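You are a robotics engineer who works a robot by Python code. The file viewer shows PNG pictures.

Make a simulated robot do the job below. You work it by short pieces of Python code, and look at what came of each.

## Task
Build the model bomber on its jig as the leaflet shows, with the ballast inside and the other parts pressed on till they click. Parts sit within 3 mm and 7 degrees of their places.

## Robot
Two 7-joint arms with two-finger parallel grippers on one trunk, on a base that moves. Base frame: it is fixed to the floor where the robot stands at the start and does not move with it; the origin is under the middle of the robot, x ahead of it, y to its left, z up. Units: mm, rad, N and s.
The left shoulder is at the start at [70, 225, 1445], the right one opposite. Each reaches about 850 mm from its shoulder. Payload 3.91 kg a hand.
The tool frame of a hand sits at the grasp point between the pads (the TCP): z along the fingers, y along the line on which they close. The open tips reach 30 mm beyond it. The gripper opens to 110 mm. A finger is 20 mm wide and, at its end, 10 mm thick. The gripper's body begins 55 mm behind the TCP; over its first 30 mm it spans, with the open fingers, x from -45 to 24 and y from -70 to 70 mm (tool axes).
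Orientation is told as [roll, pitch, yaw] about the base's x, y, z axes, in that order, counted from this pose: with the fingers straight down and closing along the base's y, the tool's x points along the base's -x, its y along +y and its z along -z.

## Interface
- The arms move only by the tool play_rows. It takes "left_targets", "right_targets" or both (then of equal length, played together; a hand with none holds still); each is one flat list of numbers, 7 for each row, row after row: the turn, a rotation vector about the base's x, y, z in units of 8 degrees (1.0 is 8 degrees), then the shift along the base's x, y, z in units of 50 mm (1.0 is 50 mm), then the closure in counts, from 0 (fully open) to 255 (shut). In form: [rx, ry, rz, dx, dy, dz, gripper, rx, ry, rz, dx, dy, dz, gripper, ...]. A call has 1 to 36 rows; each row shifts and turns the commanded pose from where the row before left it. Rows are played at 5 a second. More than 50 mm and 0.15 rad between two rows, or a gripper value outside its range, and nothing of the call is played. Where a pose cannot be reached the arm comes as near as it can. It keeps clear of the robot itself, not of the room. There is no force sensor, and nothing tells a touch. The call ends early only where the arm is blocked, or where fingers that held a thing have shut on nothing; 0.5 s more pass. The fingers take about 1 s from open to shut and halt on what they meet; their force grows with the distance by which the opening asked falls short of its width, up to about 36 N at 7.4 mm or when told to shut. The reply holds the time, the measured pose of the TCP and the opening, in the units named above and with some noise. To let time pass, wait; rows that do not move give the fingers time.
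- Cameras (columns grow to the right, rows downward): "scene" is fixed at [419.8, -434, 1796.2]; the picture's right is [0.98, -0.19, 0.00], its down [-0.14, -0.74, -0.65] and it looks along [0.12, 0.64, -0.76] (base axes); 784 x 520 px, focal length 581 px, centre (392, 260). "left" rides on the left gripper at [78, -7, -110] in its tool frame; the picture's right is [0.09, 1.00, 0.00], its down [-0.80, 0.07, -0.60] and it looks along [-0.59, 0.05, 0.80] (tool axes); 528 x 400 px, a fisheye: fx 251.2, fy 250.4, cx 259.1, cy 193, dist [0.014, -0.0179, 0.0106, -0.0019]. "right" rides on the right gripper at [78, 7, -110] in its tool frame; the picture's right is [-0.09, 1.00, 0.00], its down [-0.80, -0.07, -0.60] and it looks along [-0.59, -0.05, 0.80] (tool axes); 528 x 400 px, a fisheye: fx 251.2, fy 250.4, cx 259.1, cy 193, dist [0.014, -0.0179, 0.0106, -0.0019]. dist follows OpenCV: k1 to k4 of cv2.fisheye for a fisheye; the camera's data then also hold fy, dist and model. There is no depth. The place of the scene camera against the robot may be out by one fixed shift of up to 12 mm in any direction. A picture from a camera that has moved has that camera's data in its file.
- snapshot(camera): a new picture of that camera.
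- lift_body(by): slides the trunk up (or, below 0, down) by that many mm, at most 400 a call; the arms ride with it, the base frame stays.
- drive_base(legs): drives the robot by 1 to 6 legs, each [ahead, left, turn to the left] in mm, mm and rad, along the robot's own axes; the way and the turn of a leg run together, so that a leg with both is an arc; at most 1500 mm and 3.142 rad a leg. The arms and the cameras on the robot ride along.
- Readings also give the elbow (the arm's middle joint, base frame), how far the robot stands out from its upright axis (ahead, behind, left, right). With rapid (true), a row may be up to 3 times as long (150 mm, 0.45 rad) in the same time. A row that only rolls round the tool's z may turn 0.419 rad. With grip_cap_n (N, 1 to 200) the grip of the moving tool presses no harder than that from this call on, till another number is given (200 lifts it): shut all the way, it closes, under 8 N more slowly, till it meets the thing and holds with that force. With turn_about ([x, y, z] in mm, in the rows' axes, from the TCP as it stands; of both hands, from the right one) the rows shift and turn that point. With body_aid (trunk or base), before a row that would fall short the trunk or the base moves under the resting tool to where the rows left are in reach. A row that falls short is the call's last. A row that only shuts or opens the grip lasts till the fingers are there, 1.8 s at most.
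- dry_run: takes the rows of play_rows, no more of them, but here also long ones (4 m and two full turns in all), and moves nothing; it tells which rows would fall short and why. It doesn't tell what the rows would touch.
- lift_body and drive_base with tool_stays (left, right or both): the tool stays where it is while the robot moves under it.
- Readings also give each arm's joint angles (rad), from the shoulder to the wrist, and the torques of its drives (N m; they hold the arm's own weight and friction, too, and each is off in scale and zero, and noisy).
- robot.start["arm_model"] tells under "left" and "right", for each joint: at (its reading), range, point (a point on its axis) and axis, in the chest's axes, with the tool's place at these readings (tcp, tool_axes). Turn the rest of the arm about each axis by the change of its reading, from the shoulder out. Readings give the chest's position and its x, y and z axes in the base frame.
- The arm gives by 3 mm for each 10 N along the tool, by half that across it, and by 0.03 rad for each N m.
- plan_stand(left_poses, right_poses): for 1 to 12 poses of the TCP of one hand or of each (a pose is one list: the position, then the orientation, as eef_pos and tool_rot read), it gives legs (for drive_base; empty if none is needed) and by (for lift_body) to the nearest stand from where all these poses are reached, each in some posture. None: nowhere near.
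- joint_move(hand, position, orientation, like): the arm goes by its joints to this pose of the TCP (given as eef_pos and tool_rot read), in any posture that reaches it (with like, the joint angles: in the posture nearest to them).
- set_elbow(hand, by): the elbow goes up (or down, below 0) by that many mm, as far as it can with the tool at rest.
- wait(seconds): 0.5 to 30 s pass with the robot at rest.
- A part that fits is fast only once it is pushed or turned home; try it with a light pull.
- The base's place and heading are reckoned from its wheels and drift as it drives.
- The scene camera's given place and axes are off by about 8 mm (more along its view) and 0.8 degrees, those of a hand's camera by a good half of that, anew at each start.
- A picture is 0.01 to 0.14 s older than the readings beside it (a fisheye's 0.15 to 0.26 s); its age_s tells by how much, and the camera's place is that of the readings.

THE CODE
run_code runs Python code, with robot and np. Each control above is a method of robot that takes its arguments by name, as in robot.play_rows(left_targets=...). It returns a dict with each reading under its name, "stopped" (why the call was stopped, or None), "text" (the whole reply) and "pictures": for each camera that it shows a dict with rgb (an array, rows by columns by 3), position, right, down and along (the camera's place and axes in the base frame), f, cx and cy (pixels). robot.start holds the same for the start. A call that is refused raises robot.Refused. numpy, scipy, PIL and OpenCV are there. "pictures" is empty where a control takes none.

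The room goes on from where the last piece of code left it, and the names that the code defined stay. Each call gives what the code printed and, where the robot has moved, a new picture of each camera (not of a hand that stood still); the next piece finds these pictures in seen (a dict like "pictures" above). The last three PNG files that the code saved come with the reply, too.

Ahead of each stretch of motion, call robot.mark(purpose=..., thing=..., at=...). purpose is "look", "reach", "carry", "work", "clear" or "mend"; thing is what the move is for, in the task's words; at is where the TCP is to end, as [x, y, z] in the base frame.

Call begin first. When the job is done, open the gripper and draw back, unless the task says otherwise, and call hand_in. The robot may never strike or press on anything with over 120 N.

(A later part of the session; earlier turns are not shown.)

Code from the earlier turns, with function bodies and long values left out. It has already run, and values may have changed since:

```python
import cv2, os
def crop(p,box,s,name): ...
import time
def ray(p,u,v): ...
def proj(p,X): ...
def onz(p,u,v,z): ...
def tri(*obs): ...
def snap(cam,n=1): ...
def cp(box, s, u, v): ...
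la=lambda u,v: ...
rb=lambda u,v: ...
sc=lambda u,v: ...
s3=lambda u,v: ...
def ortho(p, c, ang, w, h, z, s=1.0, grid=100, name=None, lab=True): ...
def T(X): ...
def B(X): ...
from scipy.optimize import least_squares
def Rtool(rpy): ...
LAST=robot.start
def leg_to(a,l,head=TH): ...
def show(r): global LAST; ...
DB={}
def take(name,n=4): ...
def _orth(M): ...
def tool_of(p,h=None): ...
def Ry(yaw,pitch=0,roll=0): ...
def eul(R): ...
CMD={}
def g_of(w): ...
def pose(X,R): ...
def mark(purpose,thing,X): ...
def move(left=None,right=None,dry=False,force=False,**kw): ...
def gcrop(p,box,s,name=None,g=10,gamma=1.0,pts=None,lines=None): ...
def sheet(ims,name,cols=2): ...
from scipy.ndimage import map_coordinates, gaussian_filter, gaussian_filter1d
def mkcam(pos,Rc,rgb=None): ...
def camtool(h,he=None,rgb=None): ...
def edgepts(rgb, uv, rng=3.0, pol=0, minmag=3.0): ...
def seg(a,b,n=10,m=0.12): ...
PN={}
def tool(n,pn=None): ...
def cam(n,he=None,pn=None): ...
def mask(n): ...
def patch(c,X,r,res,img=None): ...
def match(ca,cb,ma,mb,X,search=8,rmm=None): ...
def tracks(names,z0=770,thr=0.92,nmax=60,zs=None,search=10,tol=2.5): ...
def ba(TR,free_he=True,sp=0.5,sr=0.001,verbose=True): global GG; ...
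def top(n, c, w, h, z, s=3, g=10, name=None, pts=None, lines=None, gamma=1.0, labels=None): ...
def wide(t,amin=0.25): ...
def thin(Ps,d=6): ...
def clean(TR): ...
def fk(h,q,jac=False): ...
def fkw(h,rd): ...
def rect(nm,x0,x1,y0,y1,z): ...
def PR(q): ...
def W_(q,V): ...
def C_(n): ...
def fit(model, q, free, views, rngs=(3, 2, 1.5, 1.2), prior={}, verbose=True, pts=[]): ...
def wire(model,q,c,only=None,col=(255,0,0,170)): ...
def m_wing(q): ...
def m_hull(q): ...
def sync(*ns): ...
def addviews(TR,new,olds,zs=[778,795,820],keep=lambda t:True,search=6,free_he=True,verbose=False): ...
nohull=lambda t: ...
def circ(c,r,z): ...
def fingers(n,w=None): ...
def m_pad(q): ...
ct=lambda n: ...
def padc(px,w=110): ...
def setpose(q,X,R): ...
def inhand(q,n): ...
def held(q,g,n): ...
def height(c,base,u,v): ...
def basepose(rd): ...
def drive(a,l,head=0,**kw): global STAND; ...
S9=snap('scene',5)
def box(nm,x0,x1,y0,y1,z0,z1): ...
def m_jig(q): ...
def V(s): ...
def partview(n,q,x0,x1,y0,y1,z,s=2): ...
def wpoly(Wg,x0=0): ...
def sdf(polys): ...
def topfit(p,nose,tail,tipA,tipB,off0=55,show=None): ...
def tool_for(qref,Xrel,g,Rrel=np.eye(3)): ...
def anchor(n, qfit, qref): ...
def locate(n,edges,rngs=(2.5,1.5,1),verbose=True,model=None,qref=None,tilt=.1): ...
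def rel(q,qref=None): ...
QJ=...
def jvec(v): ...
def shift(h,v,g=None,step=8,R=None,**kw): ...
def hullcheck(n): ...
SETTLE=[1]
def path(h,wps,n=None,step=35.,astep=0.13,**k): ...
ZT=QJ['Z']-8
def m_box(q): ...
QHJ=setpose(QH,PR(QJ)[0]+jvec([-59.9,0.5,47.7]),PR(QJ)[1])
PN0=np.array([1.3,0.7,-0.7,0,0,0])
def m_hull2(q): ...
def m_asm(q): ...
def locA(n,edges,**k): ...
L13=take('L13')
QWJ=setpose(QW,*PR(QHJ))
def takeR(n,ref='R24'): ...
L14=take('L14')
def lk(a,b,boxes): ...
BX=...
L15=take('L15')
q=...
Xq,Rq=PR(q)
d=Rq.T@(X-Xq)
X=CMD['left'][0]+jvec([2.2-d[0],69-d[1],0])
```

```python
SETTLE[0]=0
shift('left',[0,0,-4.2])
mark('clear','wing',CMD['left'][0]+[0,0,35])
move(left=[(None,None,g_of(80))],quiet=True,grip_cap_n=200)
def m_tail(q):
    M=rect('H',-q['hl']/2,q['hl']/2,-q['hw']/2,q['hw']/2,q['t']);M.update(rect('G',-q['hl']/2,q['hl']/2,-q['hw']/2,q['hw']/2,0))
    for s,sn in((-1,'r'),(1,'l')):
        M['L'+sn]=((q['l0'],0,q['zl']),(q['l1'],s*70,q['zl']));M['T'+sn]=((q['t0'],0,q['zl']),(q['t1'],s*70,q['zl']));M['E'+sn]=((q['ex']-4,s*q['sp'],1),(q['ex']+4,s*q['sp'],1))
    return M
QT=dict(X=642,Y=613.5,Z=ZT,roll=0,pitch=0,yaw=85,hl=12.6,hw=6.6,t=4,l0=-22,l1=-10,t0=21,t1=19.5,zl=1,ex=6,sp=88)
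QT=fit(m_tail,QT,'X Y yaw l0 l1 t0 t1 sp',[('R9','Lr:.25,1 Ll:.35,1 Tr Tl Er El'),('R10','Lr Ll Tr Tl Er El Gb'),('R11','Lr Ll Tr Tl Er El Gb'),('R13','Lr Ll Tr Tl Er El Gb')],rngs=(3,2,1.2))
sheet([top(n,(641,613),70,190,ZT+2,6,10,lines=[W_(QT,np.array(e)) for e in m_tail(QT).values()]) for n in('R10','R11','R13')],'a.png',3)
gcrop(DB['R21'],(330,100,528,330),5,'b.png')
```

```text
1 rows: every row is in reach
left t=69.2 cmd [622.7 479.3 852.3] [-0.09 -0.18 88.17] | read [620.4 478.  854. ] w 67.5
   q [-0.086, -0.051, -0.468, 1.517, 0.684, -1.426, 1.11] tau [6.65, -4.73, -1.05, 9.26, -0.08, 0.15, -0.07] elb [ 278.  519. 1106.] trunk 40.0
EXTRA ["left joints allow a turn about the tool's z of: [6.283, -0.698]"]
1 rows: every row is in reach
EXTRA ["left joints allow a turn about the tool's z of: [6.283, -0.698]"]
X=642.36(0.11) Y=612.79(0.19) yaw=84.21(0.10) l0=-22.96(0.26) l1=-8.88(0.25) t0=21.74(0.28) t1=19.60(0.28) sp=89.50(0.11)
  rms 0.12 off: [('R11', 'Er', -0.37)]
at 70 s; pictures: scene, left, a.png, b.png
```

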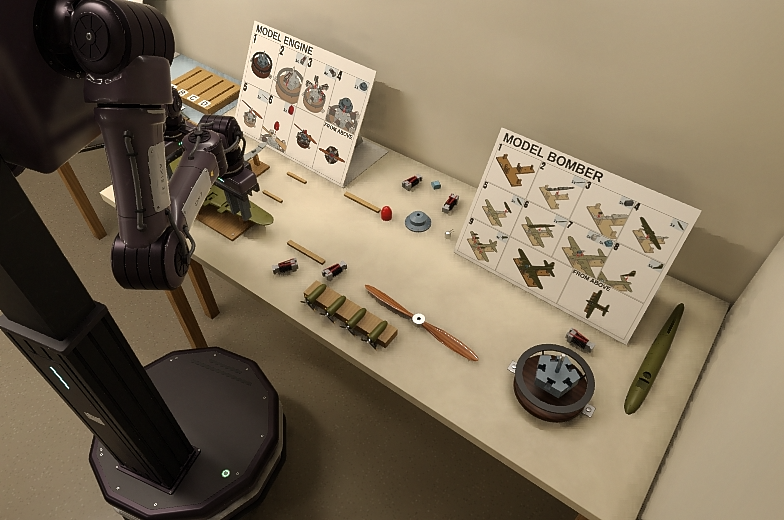

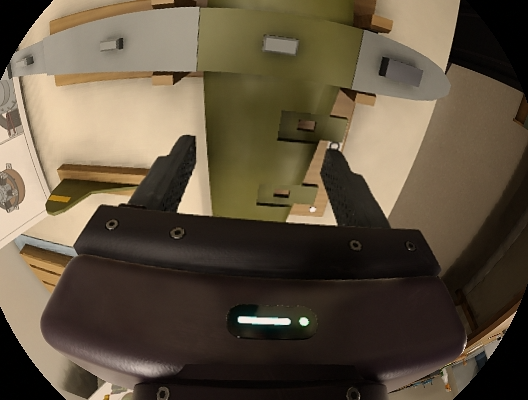

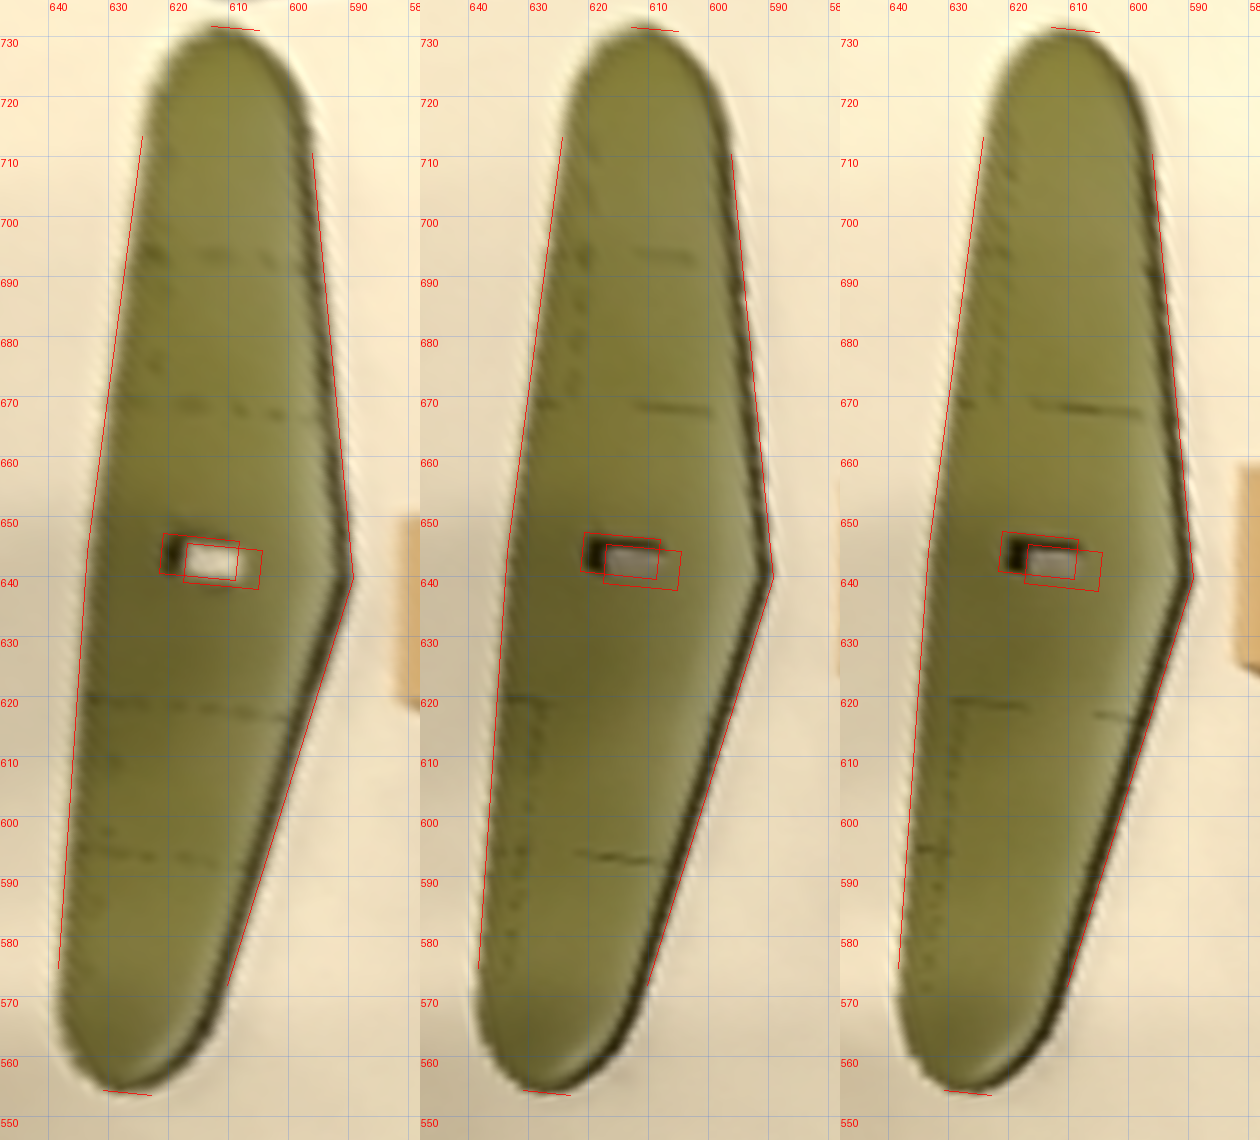

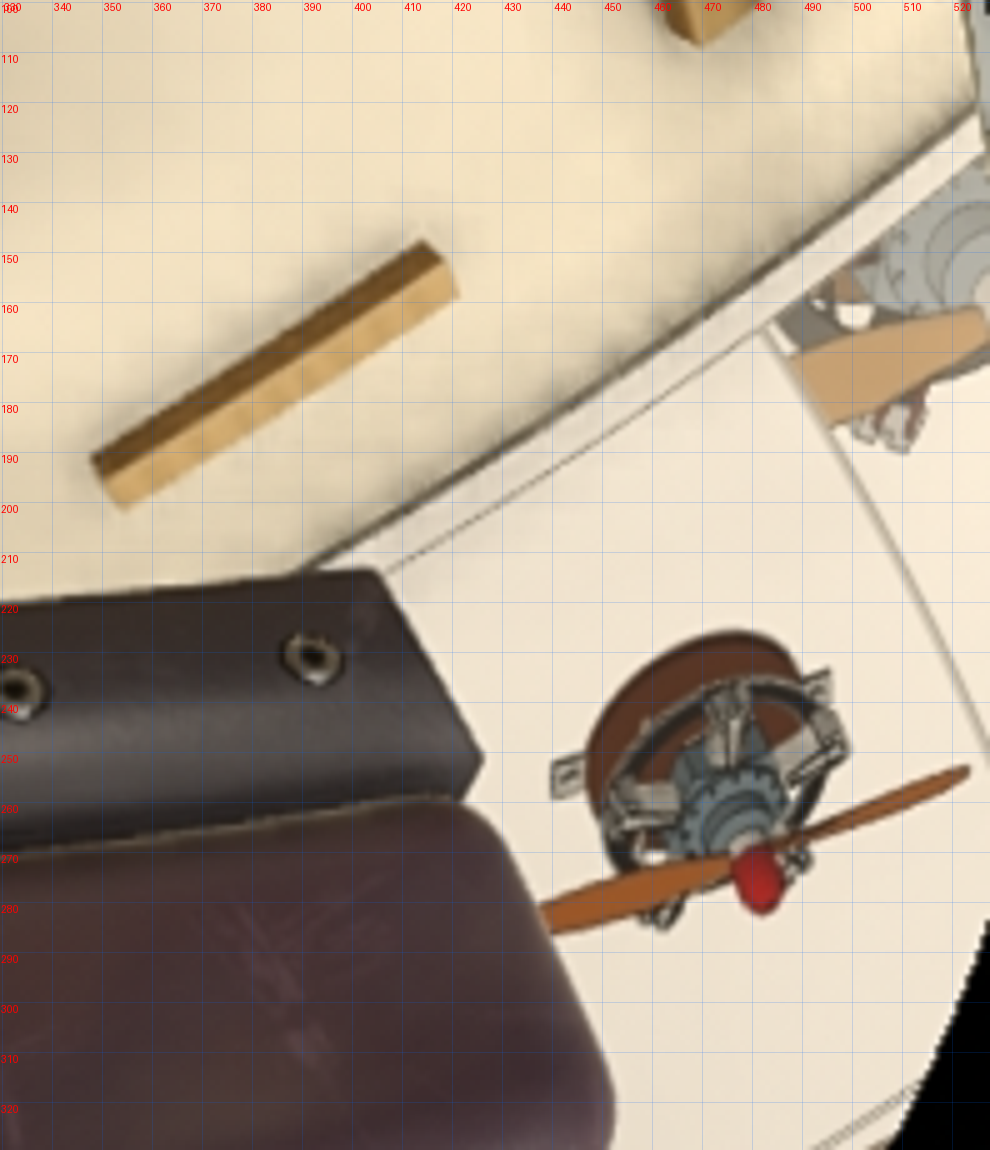

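```python
c=cam('R21');print('leaflet bottom',onz(c,400,205,ZT),onz(c,515,127,ZT))
for b,t_ in(((345,187),(376,70)),((234,128),(255,21)),((627,345),(701.5,210))):
    Xb=T(onz(S9,*b,779));o,d=ray(S9,*t_);o,d=T(o),T(d);print(Xb,o+d*(Xb[1]-3-o[1])/d[1])
Xg=W_(QT,(1.3,-33,0));Rg=Ry(QT['yaw']-91.5)
X=CMD['left'][0].copy()
mark('reach','tailplane',Xg+[0,0,30.5])
SETTLE[0]=3
move(left=[(X+[0,0,30],None,None),(Xg+[2,-12,104],Rg,g_of(58)),(Xg+[1,0,80],None,None),(Xg+[0,0,46],None,None)])
L18=take('L18');PN['L18']=PN0.copy()
gcrop(L18,(0,0,528,260),2.9,'a.png',gamma=.8,g=20,lines=wire(m_tail,QT,'L18')+wire(m_wing,QWJ,'L18')+wire(m_jig,QJ,'L18',col=(0,0,255,150)))
```

```text
leaflet bottom [852.633 284.891 777.97 ] [862.096 433.972 777.97 ]
[850.75  161.618 779.   ] [ 989.398  158.618 1049.905]
[857.812 579.564 779.   ] [1004.605  576.564 1039.551]
[ 818.765 -611.264  779.   ] [1543.893 -614.264  596.651]
17 rows: every row is in reach
left t=74.6 cmd [675.3 610.8 824. ] [ 0.    0.   -7.29] | read [673.9 608.8 826.2] w 57.6
   q [0.098, 0.033, -0.054, 1.274, -0.197, -1.367, -0.094] tau [9.05, -0.5, -0.54, 8.81, 0.06, -0.08, -0.07] elb [ 330.  563. 1107.] trunk 40.0
EXTRA ["left joints allow a turn about the tool's z of: [5.236, -1.745]"]
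at 75 s; pictures: scene, left, a.png
```

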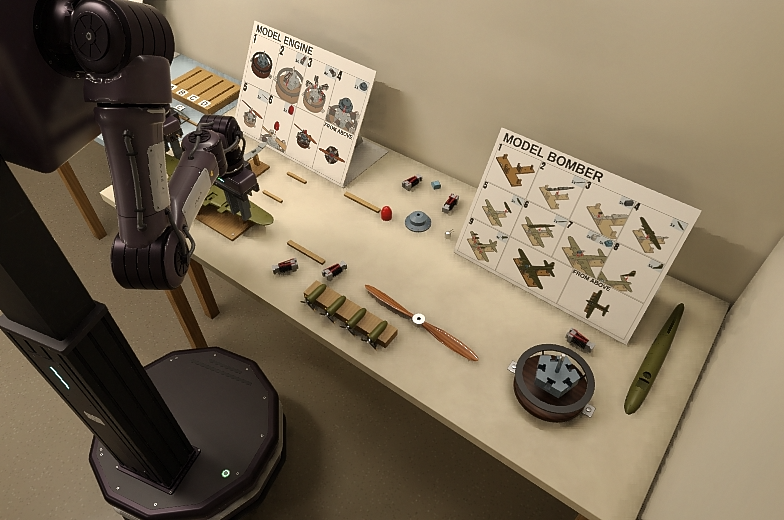

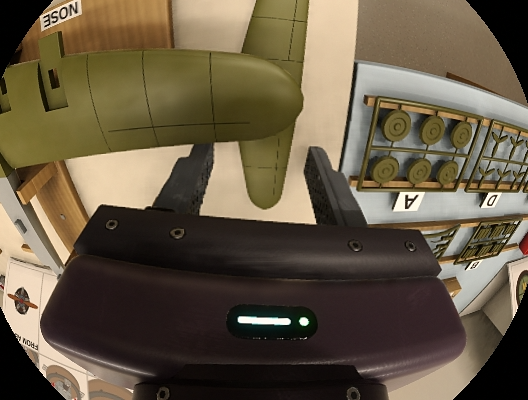

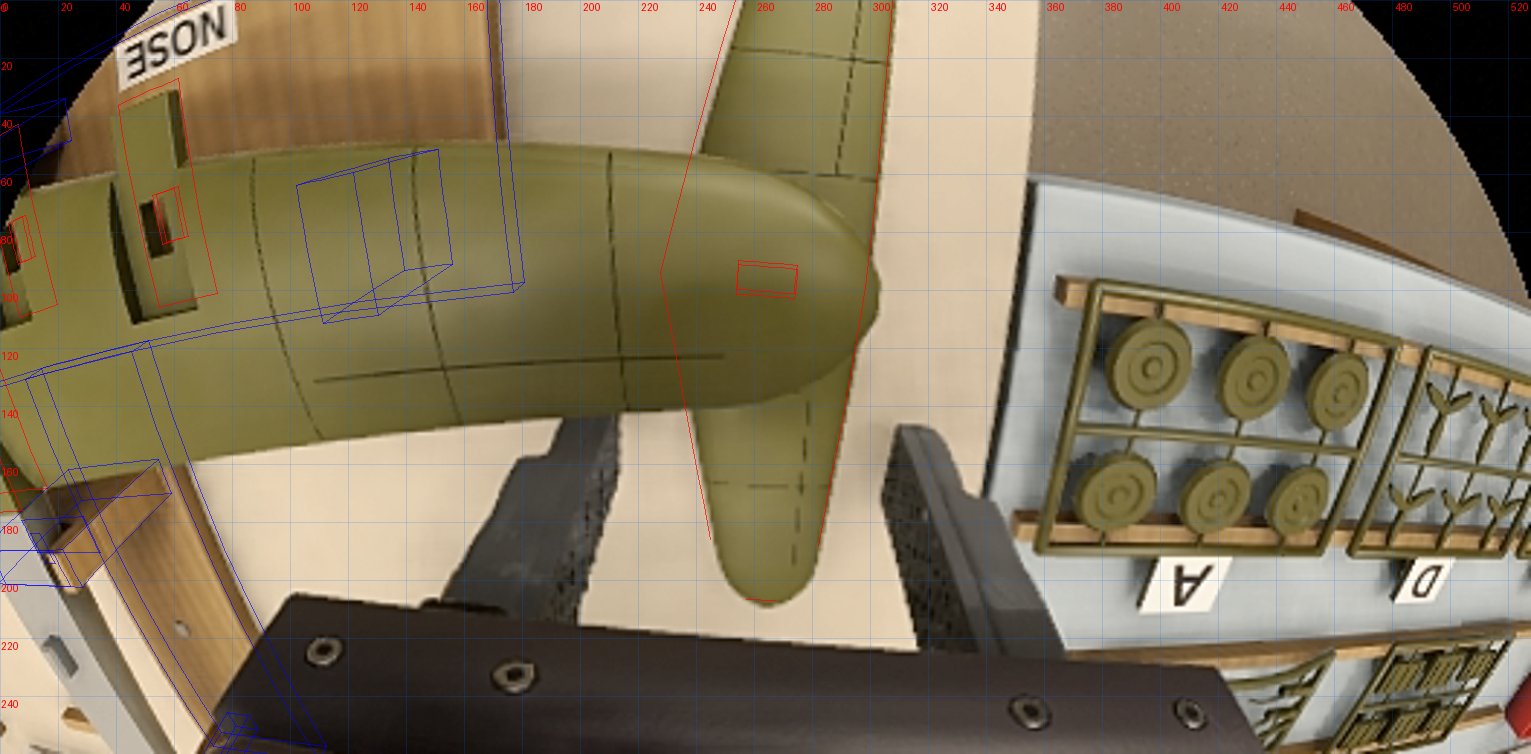

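```python
q=fit(m_tail,dict(QT,Z=ZT+1.5),'X Y yaw l0 l1 t1',[('L18','Lr:.55,1 Ll:.45,.9 Tr:.5,1 Tl:.3,.9 Er')],rngs=(3,2,1.2))
X,R=tool('L18');Xq,Rq=PR(q);d=Rq.T@(X-Xq);print(d,eul(R),X)
xc=0.5*((q['l0']+(q['l1']-q['l0'])*23/70)+(q['t0']+(q['t1']-q['t0'])*23/70));print(xc)
QT=q
Xn=CMD['left'][0]+Rq@[xc-d[0],0,0];Xn[2]=808.5
SETTLE[0]=3
move(left=[(Xn,None,g_of(50))],step=6)
L19=take('L19');PN['L19']=PN0.copy()
for n in('L18','L19'): print(fkw('left',DB[n]['read'])[0],DB[n]['tool'][0])
```

```text
X=643.34(0.24) Y=613.20(0.26) yaw=84.15(0.07) l0=-22.40(0.44) l1=-8.07(0.31) t1=19.51(0.38)
  rms 0.22 off: []
[ -0.287 -32.238  46.579] [-0.171  0.169 -7.448] [675.381 609.623 826.05 ]
1.6536523027485401
4 rows: every row is in reach
left t=76.1 cmd [675.5 612.7 808.5] [ 0.    0.   -7.29] | read [673.5 612.  811. ] w 50.3
   q [0.112, 0.042, -0.065, 1.215, -0.19, -1.314, -0.096] tau [8.99, 0.4, 0.12, 8.6, -0.09, -0.13, -0.15] elb [ 330.  568. 1109.] trunk 40.0
EXTRA ["left joints allow a turn about the tool's z of: [5.236, -1.571]"]
[673.638 610.946 826.086] [674.081 608.923 826.75 ]
Traceback (most recent call last):
  File "code66", line 10, in <module>
    for n in('L18','L19'): print(fkw('left',DB[n]['read'])[0],DB[n]['tool'][0])
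                                                              ~~~~~^^^^^^^^
KeyError: 'tool'
at 76 s; pictures: scene, left
```

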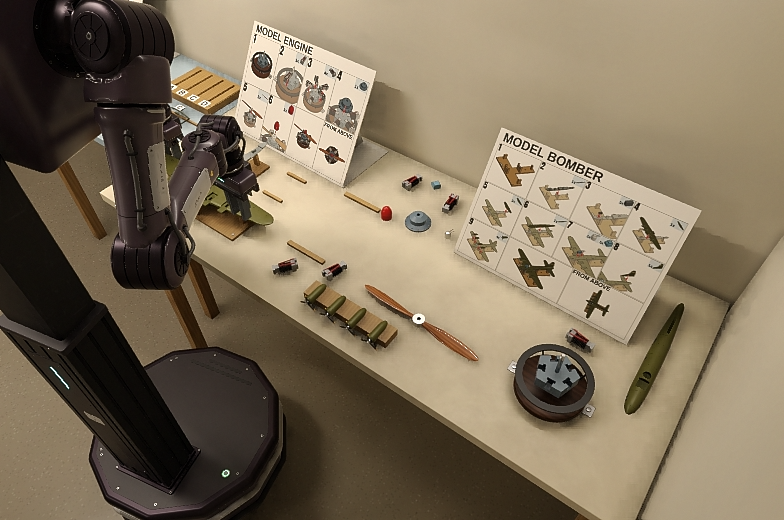

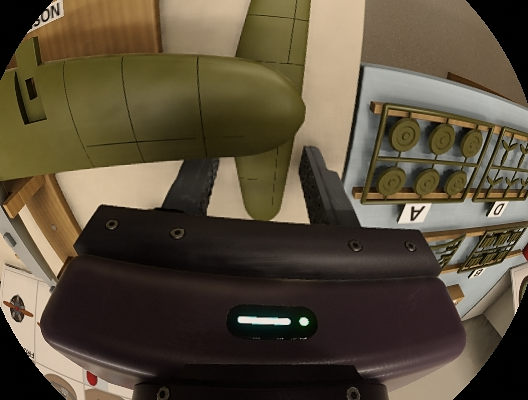

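```python
SETTLE[0]=1
shift('left',[0,0,-3])
print(fkw('left',L19['read'])[0],tool('L19',np.zeros(6))[0],fkw('left',LAST)[0])
```

```text
1 rows: every row is in reach
left t=76.6 cmd [675.5 612.7 805.5] [ 0.    0.   -7.29] | read [674.4 613.3 810.6] w 50.3
   q [0.117, 0.042, -0.063, 1.206, -0.19, -1.312, -0.098] tau [8.41, -0.68, 0.02, 6.69, -0.1, 0.03, -0.13] elb [ 331.  569. 1110.] trunk 40.0
EXTRA ["left joints allow a turn about the tool's z of: [5.236, -1.571]"]
[673.933 613.227 810.918] [673.951 612.158 811.659] [674.493 614.236 809.851]
at 77 s; pictures: scene
```

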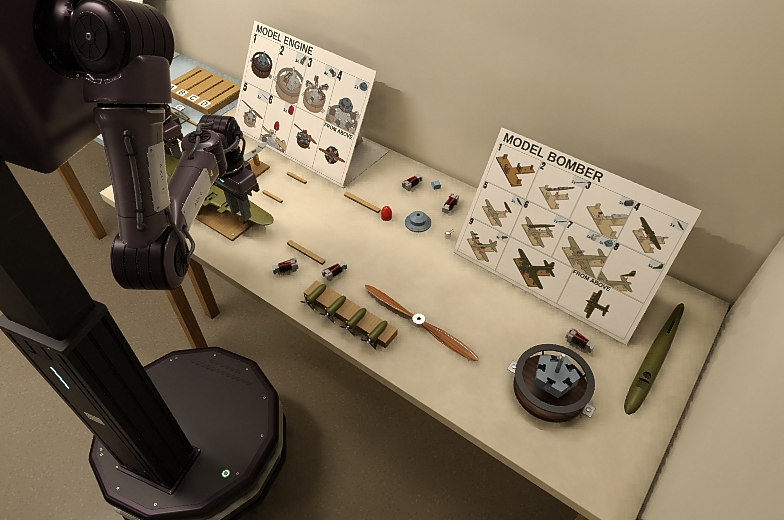

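```python
SETTLE[0]=0
move(left=[(CMD['left'][0]+[0,0,1.6],None,g_of(46))],quiet=True)
SETTLE[0]=1
move(left=[(None,None,255)])
L20=take('L20');PN['L20']=PN0.copy()
assert 30<LAST['left_gripper_width']<44
X=CMD['left'][0].copy()
mark('carry','tailplane',W_(QHJ,(167,-33,28)))
SETTLE[0]=0
move(left=[(X+[1,0,16],None,None),(X+[30,0,22],None,None),(X+[108,0,24],None,None)],step=28)
L21=take('L21');PN['L21']=PN0.copy()
```

```text
1 rows: every row is in reach
EXTRA ["left joints allow a turn about the tool's z of: [5.236, -1.571]"]
1 rows: every row is in reach
left t=78.7 cmd [675.5 612.7 807.1] [ 0.    0.   -7.29] | read [673.3 613.4 810.5] w 37.3
   q [0.113, 0.04, -0.056, 1.211, -0.195, -1.312, -0.101] tau [8.0, 0.49, 0.24, 7.51, 0.07, -0.37, -0.08] elb [ 334.  566. 1110.] trunk 40.0
EXTRA ["left joints allow a turn about the tool's z of: [5.236, -1.571]"]
6 rows: every row is in reach
left t=80.4 cmd [783.5 612.7 831.1] [ 0.    0.   -7.29] | read [782.8 610.7 831.4] w 37.3
   q [0.525, -0.009, -0.098, 0.73, -0.147, -1.246, -0.112] tau [14.29, -0.48, -0.17, 8.57, -0.03, -0.21, -0.12] elb [ 445.  575. 1156.] trunk 40.0
EXTRA ["left joints allow a turn about the tool's z of: [4.014, -4.538]"]
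at 80 s; pictures: scene, left
```

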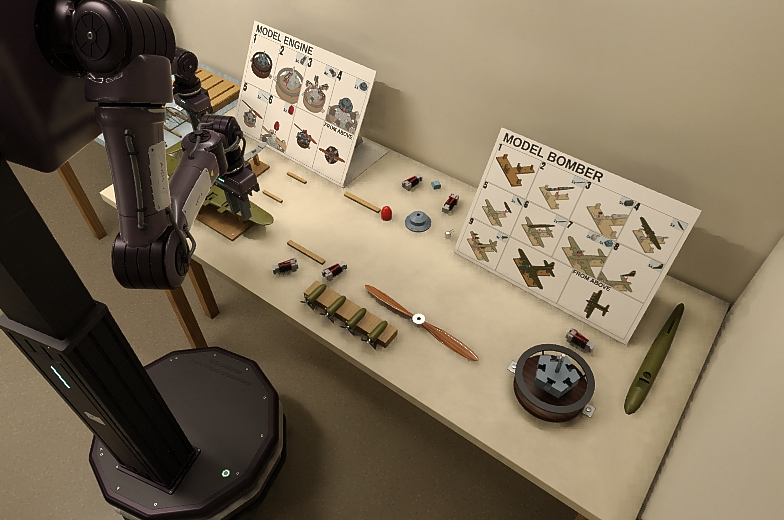

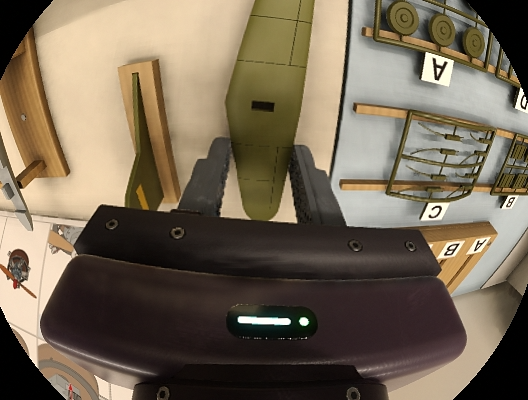

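```python
X,R=tool('L20');q=dict(QT,Z=X[2]-31.8);GT=inhand(q,'L20')
ET='Ll:.05,.9 Tl:0,.9 Lr:0,.22 Tr:0,.22 Lr:.75,1 Tr:.8,1 Hf Hb Hr Hl'
q=fit(m_tail,held(QT,GT,'L21'),'X Y yaw l0 l1 t0 t1 hl hw',[('L21',ET)],rngs=(3,2,1.2));GT=inhand(q,'L21');QT=q
gcrop(L21,(205,60,325,165),11,'a.png',gamma=.7,lines=wire(m_tail,q,'L21'))
Xt,Rt=tool_for(QHJ,(166,0,12),GT);print(Xt,eul(Rt))
X=CMD['left'][0].copy()
move(left=[(X+[-3,0,55],None,None),(X+[-12,-50,78],Ry(-25),None),(Xt+[-4,25,30],Rt,None),(Xt,None,None),(Xt-[0,0,34],None,None)],dry=True)
```

```text
in hand: origin [31.28 -3.58 31.78] rpy [ 0.06 -0.16 91.54]
X=751.74(0.06) Y=614.35(0.06) yaw=84.46(0.09) l0=-21.64(0.10) l1=-9.70(0.14) t0=22.34(0.10) t1=18.23(0.15) hl=12.53(0.11) hw=5.64(0.13)
  rms 0.30 off: [('L21', 'Tl', -0.48)]
in hand: origin [31.79 -2.12 31.77] rpy [ 0.06 -0.16 91.77]
[783.911 374.285 877.467] [ -0.162  -0.061 -93.054]
17 rows: left hand would fall short: row 17 (row 17: the arm would meet the robot's body; short by 9.0 mm and 0.0 rad; the last pose is in reach with the trunk moved by -100.0 mm; with body_aid the robot looks for a place from which the rows are in reach)
at 80 s; pictures: scene, a.png
```

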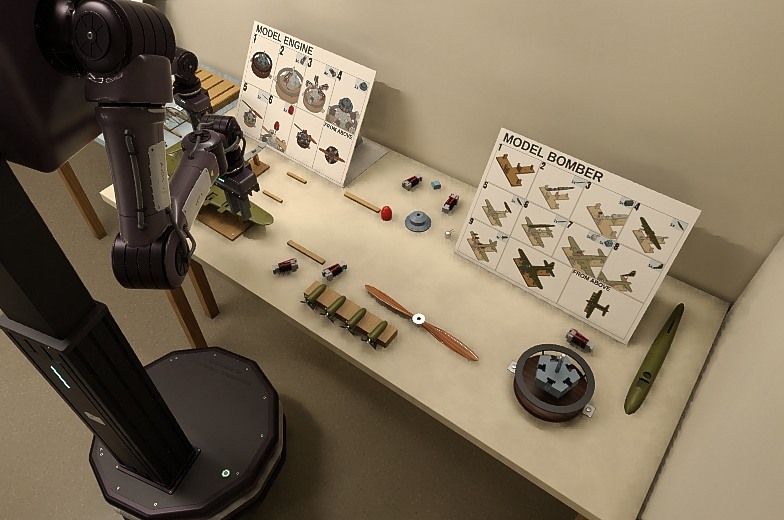

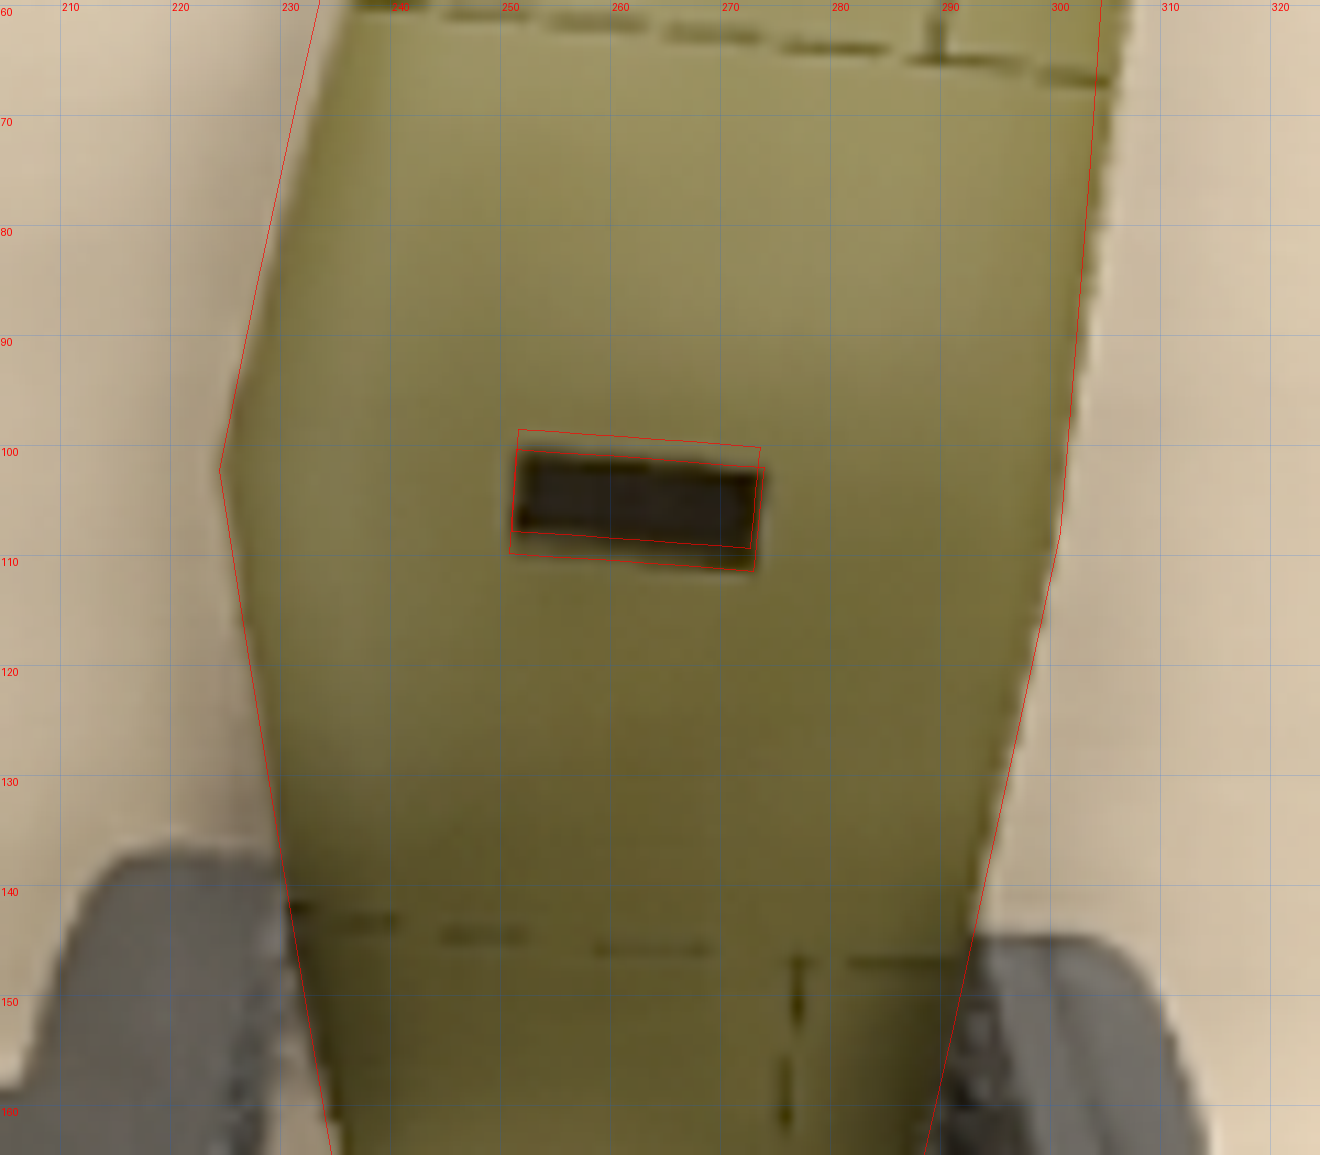

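```python
q=dict(QT,l0=-21.8,l1=-8.3,t0=21.7,t1=19.5);q['yaw']+=3
q=fit(m_tail,q,'X Y yaw',[('L21',ET)],rngs=(6,4,2))
q=fit(m_tail,q,'X Y yaw l0 l1 t0 t1 hl hw',[('L21',ET)],rngs=(3,2,1.2));GT=inhand(q,'L21');QT=q
gcrop(L21,(195,0,335,225),6,'a.png',gamma=.7,lines=wire(m_tail,q,'L21'))
Xt,Rt=tool_for(QHJ,(166,0,12),GT);print(Xt,eul(Rt))
X=CMD['left'][0].copy()
for dz in(16,22,28,34):
    move(left=[(X+[-3,0,55],None,None),(X+[-12,-50,78],Ry(-25),None),(Xt+[-4,25,30],Rt,None),(Xt,None,None),(Xt-[0,0,dz],None,None)],dry=True)
```

```text
X=751.76(0.06) Y=614.63(0.04) yaw=83.01(0.06)
  rms 0.44 off: [('L21', 'Tl', -0.49), ('L21', 'Lr', -0.35), ('L21', 'Tr', 0.45), ('L21', 'Hf', 0.51), ('L21', 'Hb', 0.56)]
X=751.74(0.06) Y=614.36(0.06) yaw=82.95(0.06) l0=-21.82(0.10) l1=-7.82(0.12) t0=22.22(0.10) t1=20.01(0.11) hl=12.53(0.11) hw=5.61(0.13)
  rms 0.18 off: []
in hand: origin [31.79 -2.11 31.77] rpy [ 0.06 -0.16 90.27]
[784.738 374.312 877.469] [ -0.162  -0.064 -91.548]
16 rows: every row is in reach
16 rows: every row is in reach
16 rows: every row is in reach
16 rows: left hand would fall short: row 16 (row 16: the arm would meet the robot's body; short by 8.0 mm and 0.0 rad; the last pose is in reach with the trunk moved by -100.0 mm; with body_aid the robot looks for a place from which the rows are in reach)
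at 80 s; pictures: scene, a.png
```

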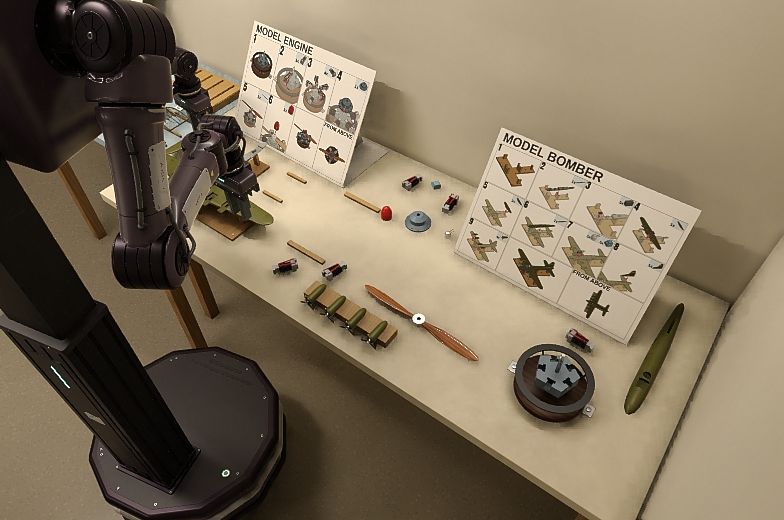

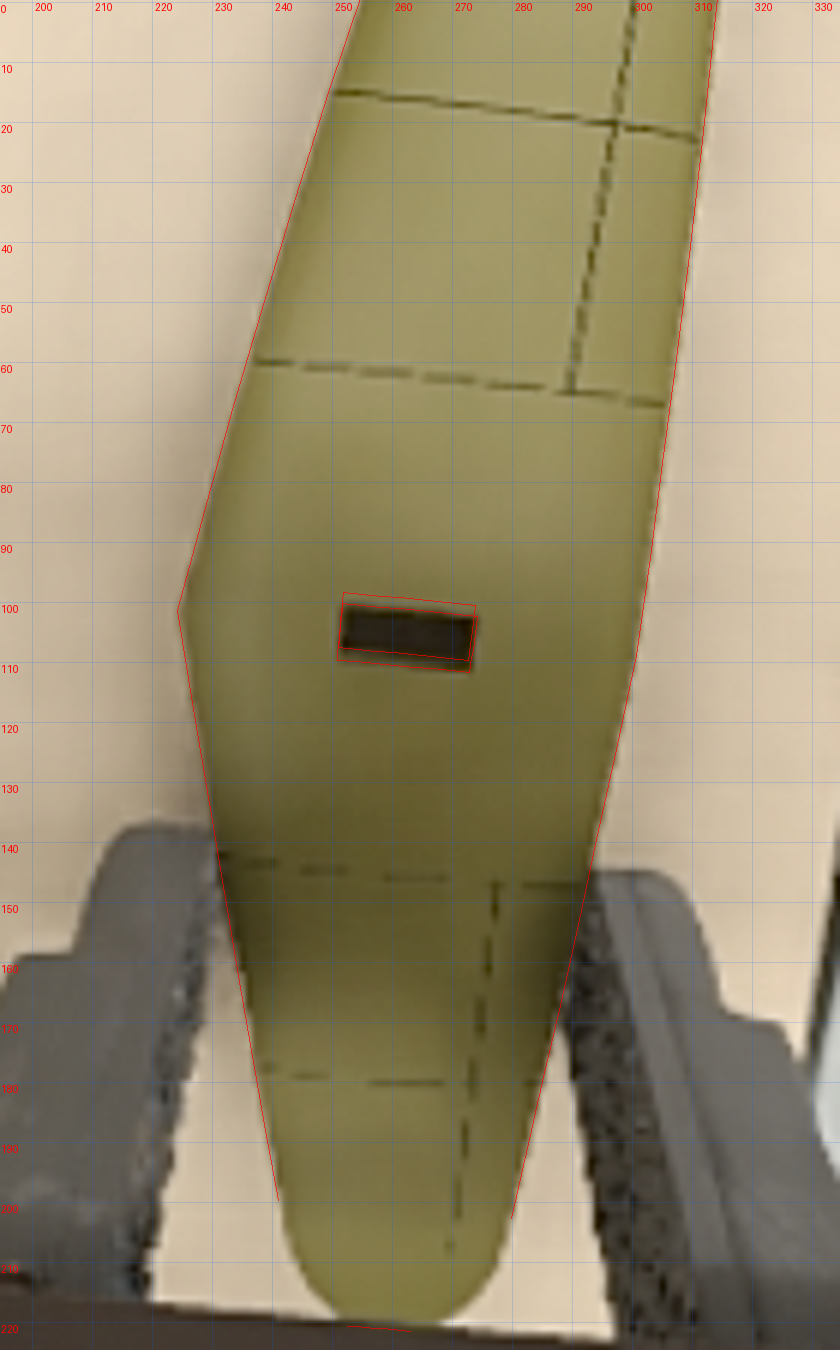

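```python
SETTLE[0]=3
move(left=[(X+[-3,0,55],None,None),(X+[-12,-50,78],Ry(-25),None),(Xt+[-4,25,30],Rt,None),(Xt,None,None)])
L22=take('L22');PN['L22']=PN0.copy()
gcrop(L22,(0,0,400,240),3.8,'a.png',gamma=.8,g=20,lines=wire(m_hull2,QHJ,'L22')+wire(m_wing,QWJ,'L22')+wire(m_jig,QJ,'L22',col=(0,0,255,150)))
```

```text
16 rows: every row is in reach
left t=85.2 cmd [784.7 374.3 877.5] [ -0.16  -0.06 -91.55] | read [783.1 372.7 874.9] w 37.3
   q [0.665, -0.213, -0.579, 0.632, -0.665, -1.23, -0.588] tau [14.39, -6.01, 1.21, 8.38, -0.08, -0.1, -0.12] elb [ 485.  514. 1185.] trunk 40.0
EXTRA ["left joints allow a turn about the tool's z of: [2.443, -0.175]"]
at 85 s; pictures: scene, left, a.png
```

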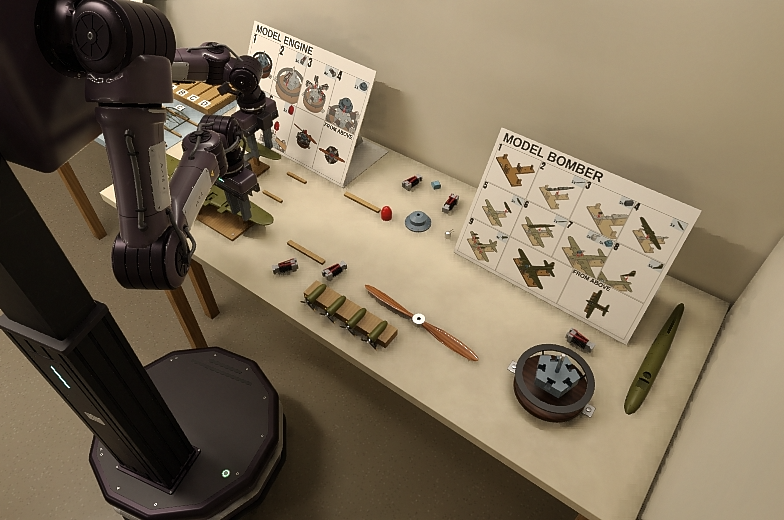

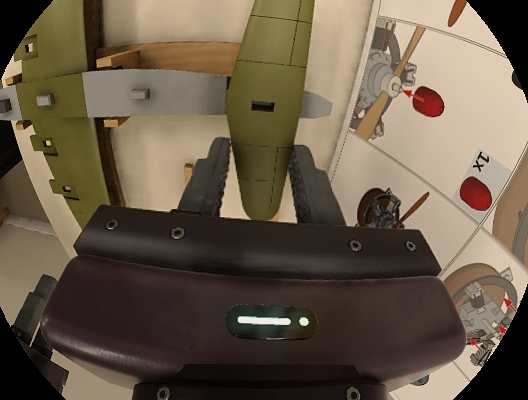

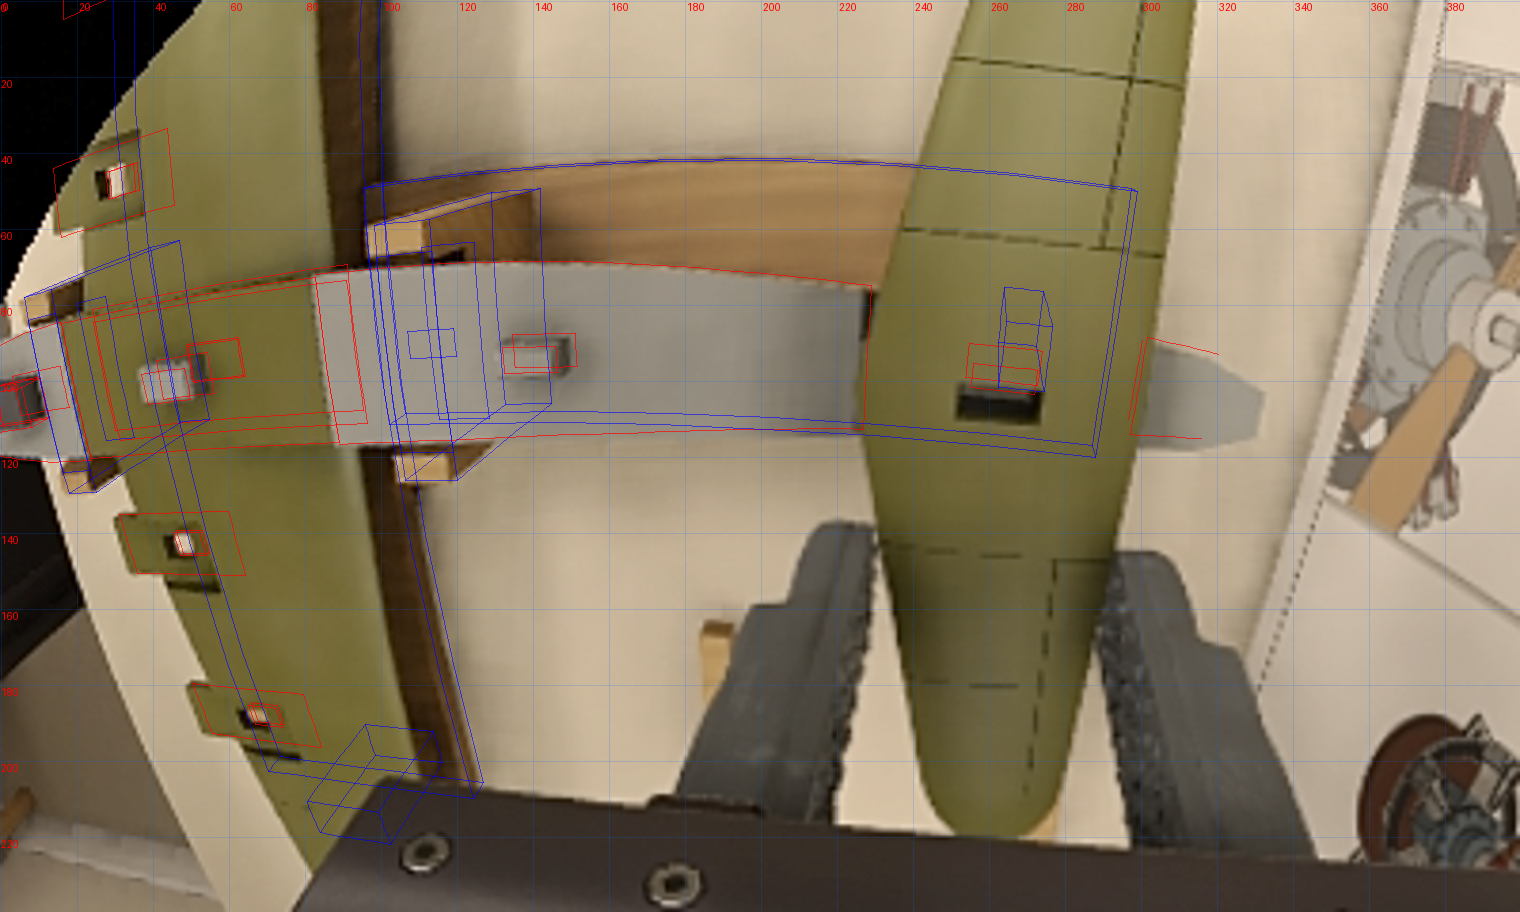

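```python
def fit2(model,q,free,views,rngs=(2.5,1.5,1),prior={},sp=1.0,sr=0.12,pn0=None,verbose=True,fixed=()):
    q=dict(q);q0=dict(q);free=free.split();names=[n for n,e in views if n not in fixed];sc6=np.array([1,1,1,.005,.005,.005]);pn0=PN0 if pn0 is None else pn0
    for rng in rngs:
        M=model(q);obs=[]
        for nm,es in views:
            c=cam(nm)
            for e in es.split():
                pol={'+':1,'-':-1}.get(e[-1],0);e=e.rstrip('+-');e,_,rg=e.partition(':');t0,t1=[float(v) for v in rg.split(',')] if rg else (0,1)
                a,b=np.array(M[e],float);L=np.linalg.norm(np.diff(proj(c,W_(q,[a,b])),axis=0));m=min(.3,1.8/L)
                ts=np.linspace(max(t0,m),min(t1,1-m),int(np.clip(L*(t1-t0)/1.5,3,16)))
                uv=proj(c,W_(q,a+(b-a)*ts[:,None]));E,nn,ok=edgepts(c['rgb'],uv,rng,pol,minmag=1.5)
                ok&=(uv[:,1]>2)&(uv[:,0]>2)&(uv[:,0]<525)&(np.hypot(uv[:,0]-261,uv[:,1]-197)<283)
                if ok.any(): obs.append((nm,e,ts[ok],E[ok],nn[ok]))
        k=len(free)
        def f(x,raw=False):
            qq=dict(q);qq.update(zip(free,x[:k]));M=model(qq);r=[];X,R=PR(qq)
            C={n:cam(n) for n in fixed};C.update({n:cam(n,None,x[k+6*i:k+6*i+6]*sc6) for i,n in enumerate(names)})
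            for n in C:
                ob=[o for o in obs if o[0]==n]
                if not ob: continue
                Pp=np.concatenate([np.array(M[e][0],float)+(np.array(M[e][1],float)-M[e][0])*ts[:,None] for _,e,ts,_,_ in ob])
                d=np.sum((proj(C[n],Pp@R.T+X)-np.concatenate([o[3] for o in ob]))*np.concatenate([o[4] for o in ob]),1)
                if raw: r+=[(o,dd) for o,dd in zip(ob,np.split(d,np.cumsum([len(o[2]) for o in ob])[:-1]))]
                else:
                    d=d/0.3/np.concatenate([np.full(len(o[2]),max(1,np.sqrt(len(o[2])/3))) for o in ob]);r.append(np.sign(d)*np.sqrt(2*(np.sqrt(1+d*d)-1)))
            if raw: return r
            r.append([(qq[kk]-q0[kk])/prior.get(kk,10.) for kk in free])
            r.append(((x[k:].reshape(-1,6)*sc6-pn0)/np.r_[[sp]*3,[np.radians(sr)]*3]).ravel());return np.concatenate(r)
        s=least_squares(f,np.r_[[q[kk] for kk in free],np.concatenate([PN.get(n,pn0)/sc6 for n in names]+[[]])],max_nfev=12,ftol=1e-4);q.update(zip(free,s.x[:k]))
        for i,n in enumerate(names): PN[n]=s.x[k+6*i:k+6*i+6]*sc6
    if verbose:
        sd=np.sqrt(np.diag(np.linalg.pinv(s.jac.T@s.jac)));print(' '.join('%s=%.2f(%.2f)'%(kk,q[kk],d) for kk,d in zip(free,sd)));rr=f(s.x,True)
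        print('  rms %.2f'%np.sqrt(np.mean(np.concatenate([d for o,d in rr])**2)),'off:',[(o[0],o[1],round(float(np.median(d)),2)) for o,d in rr if abs(np.median(d))>0.45])
        for n in names: print('  ',n,(PN[n]-pn0)[:3].round(2),np.degrees(PN[n][3:]).round(2),end='')
        print()
    return q
for n in('L11','L12','L13','L14','L15'): PN[n]=np.array([2.,-1.5,-1.5,0,0,0.004])
side='O6r:.2,1 O7r O8r O9r O7l:.3,1 O8l O9l Nr Nf Mr Mf GR GR0 Rr Rf Sf Sr K1r K0r O1r O2r O3r O1l O2l'
VH=[('L11',side),('L12',side),('L13',side+' DF DR Tl'),('L14',side+' DF DR Tl O6l O4l'),('L15','O6r O7r O8r O9r O6l O7l O8l O9l Nf Mf Mr Ml GR GR0 Rf Sf DF DR O1r O2r O3r O4r O1l O2l O3l O4l K1r K1l K1f'),('L22','O6r O7r O8r O9r:0,.8 O6l O7l O8l O9l:0,.8 O11r:.3,1 O11l:.3,1 Nb Mb DR DF')]
t=time.time()
q=fit2(m_hull2,QHJ,'',VH,rngs=(3,2),verbose=False,sp=1.5)
q=fit2(m_hull2,QHJ,'yaw pitch mx ml mw mh sx sl sw sh g1 gd kt '+' '.join('o%d'%i for i in range(1,13)),VH,rngs=(2.5,1.5,1),sp=1.5);print(time.time()-t)
sheet([gcrop(L14,(20,110,160,175),10,gamma=.8,lines=wire(m_hull2,q,'L14')),gcrop(L15,(10,15,150,80),10,gamma=.8,lines=wire(m_hull2,q,'L15'))],'a.png',1)
gcrop(L22,(115,55,345,130),6.5,'b.png',gamma=.8,lines=wire(m_hull2,q,'L22'))
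print(rel(held(QT,GT,'L22'),q))
```

```text
yaw=-1.71(0.07) pitch=-0.07(0.14) mx=87.44(0.13) ml=10.32(0.25) mw=4.06(0.15) mh=6.13(0.20) sx=164.11(0.46) sl=12.46(5.39) sw=4.69(2.59) sh=5.48(2.56) g1=186.26(0.60) gd=3.54(0.11) kt=6.95(0.13) o1=8.24(0.14) o2=12.16(0.09) o3=14.76(0.08) o4=16.27(0.09) o5=16.72(0.13) o6=17.06(0.09) o7=16.46(0.07) o8=15.27(0.07) o9=14.00(0.08) o10=12.60(0.10) o11=9.04(0.28) o12=7.92(0.21)
  rms 0.28 off: [('L11', 'O9r', -0.48), ('L15', 'O3r', 0.57), ('L15', 'O3l', -0.6)]
   L11 [ 1.4  -2.08 -1.61] [-0.05 -0.04 -0.22]   L12 [ 0.86  0.17 -2.71] [-0.04 -0.03 -0.28]   L13 [ 0.8   0.55 -2.48] [-0.04 -0.05  0.24]   L14 [ 1.73 -0.29 -0.82] [-0.04 -0.07  0.08]   L15 [ 1.41 -0.77 -1.56] [-0.01  0.01  0.08]   L22 [-0.09 -0.58 -2.11] [0.03 0.12 0.12]
2.2968590259552
(array([165.  ,  -0.77,   8.21]), array([-0.23,  0.36,  0.67]))
at 85 s; pictures: a.png, b.png
```

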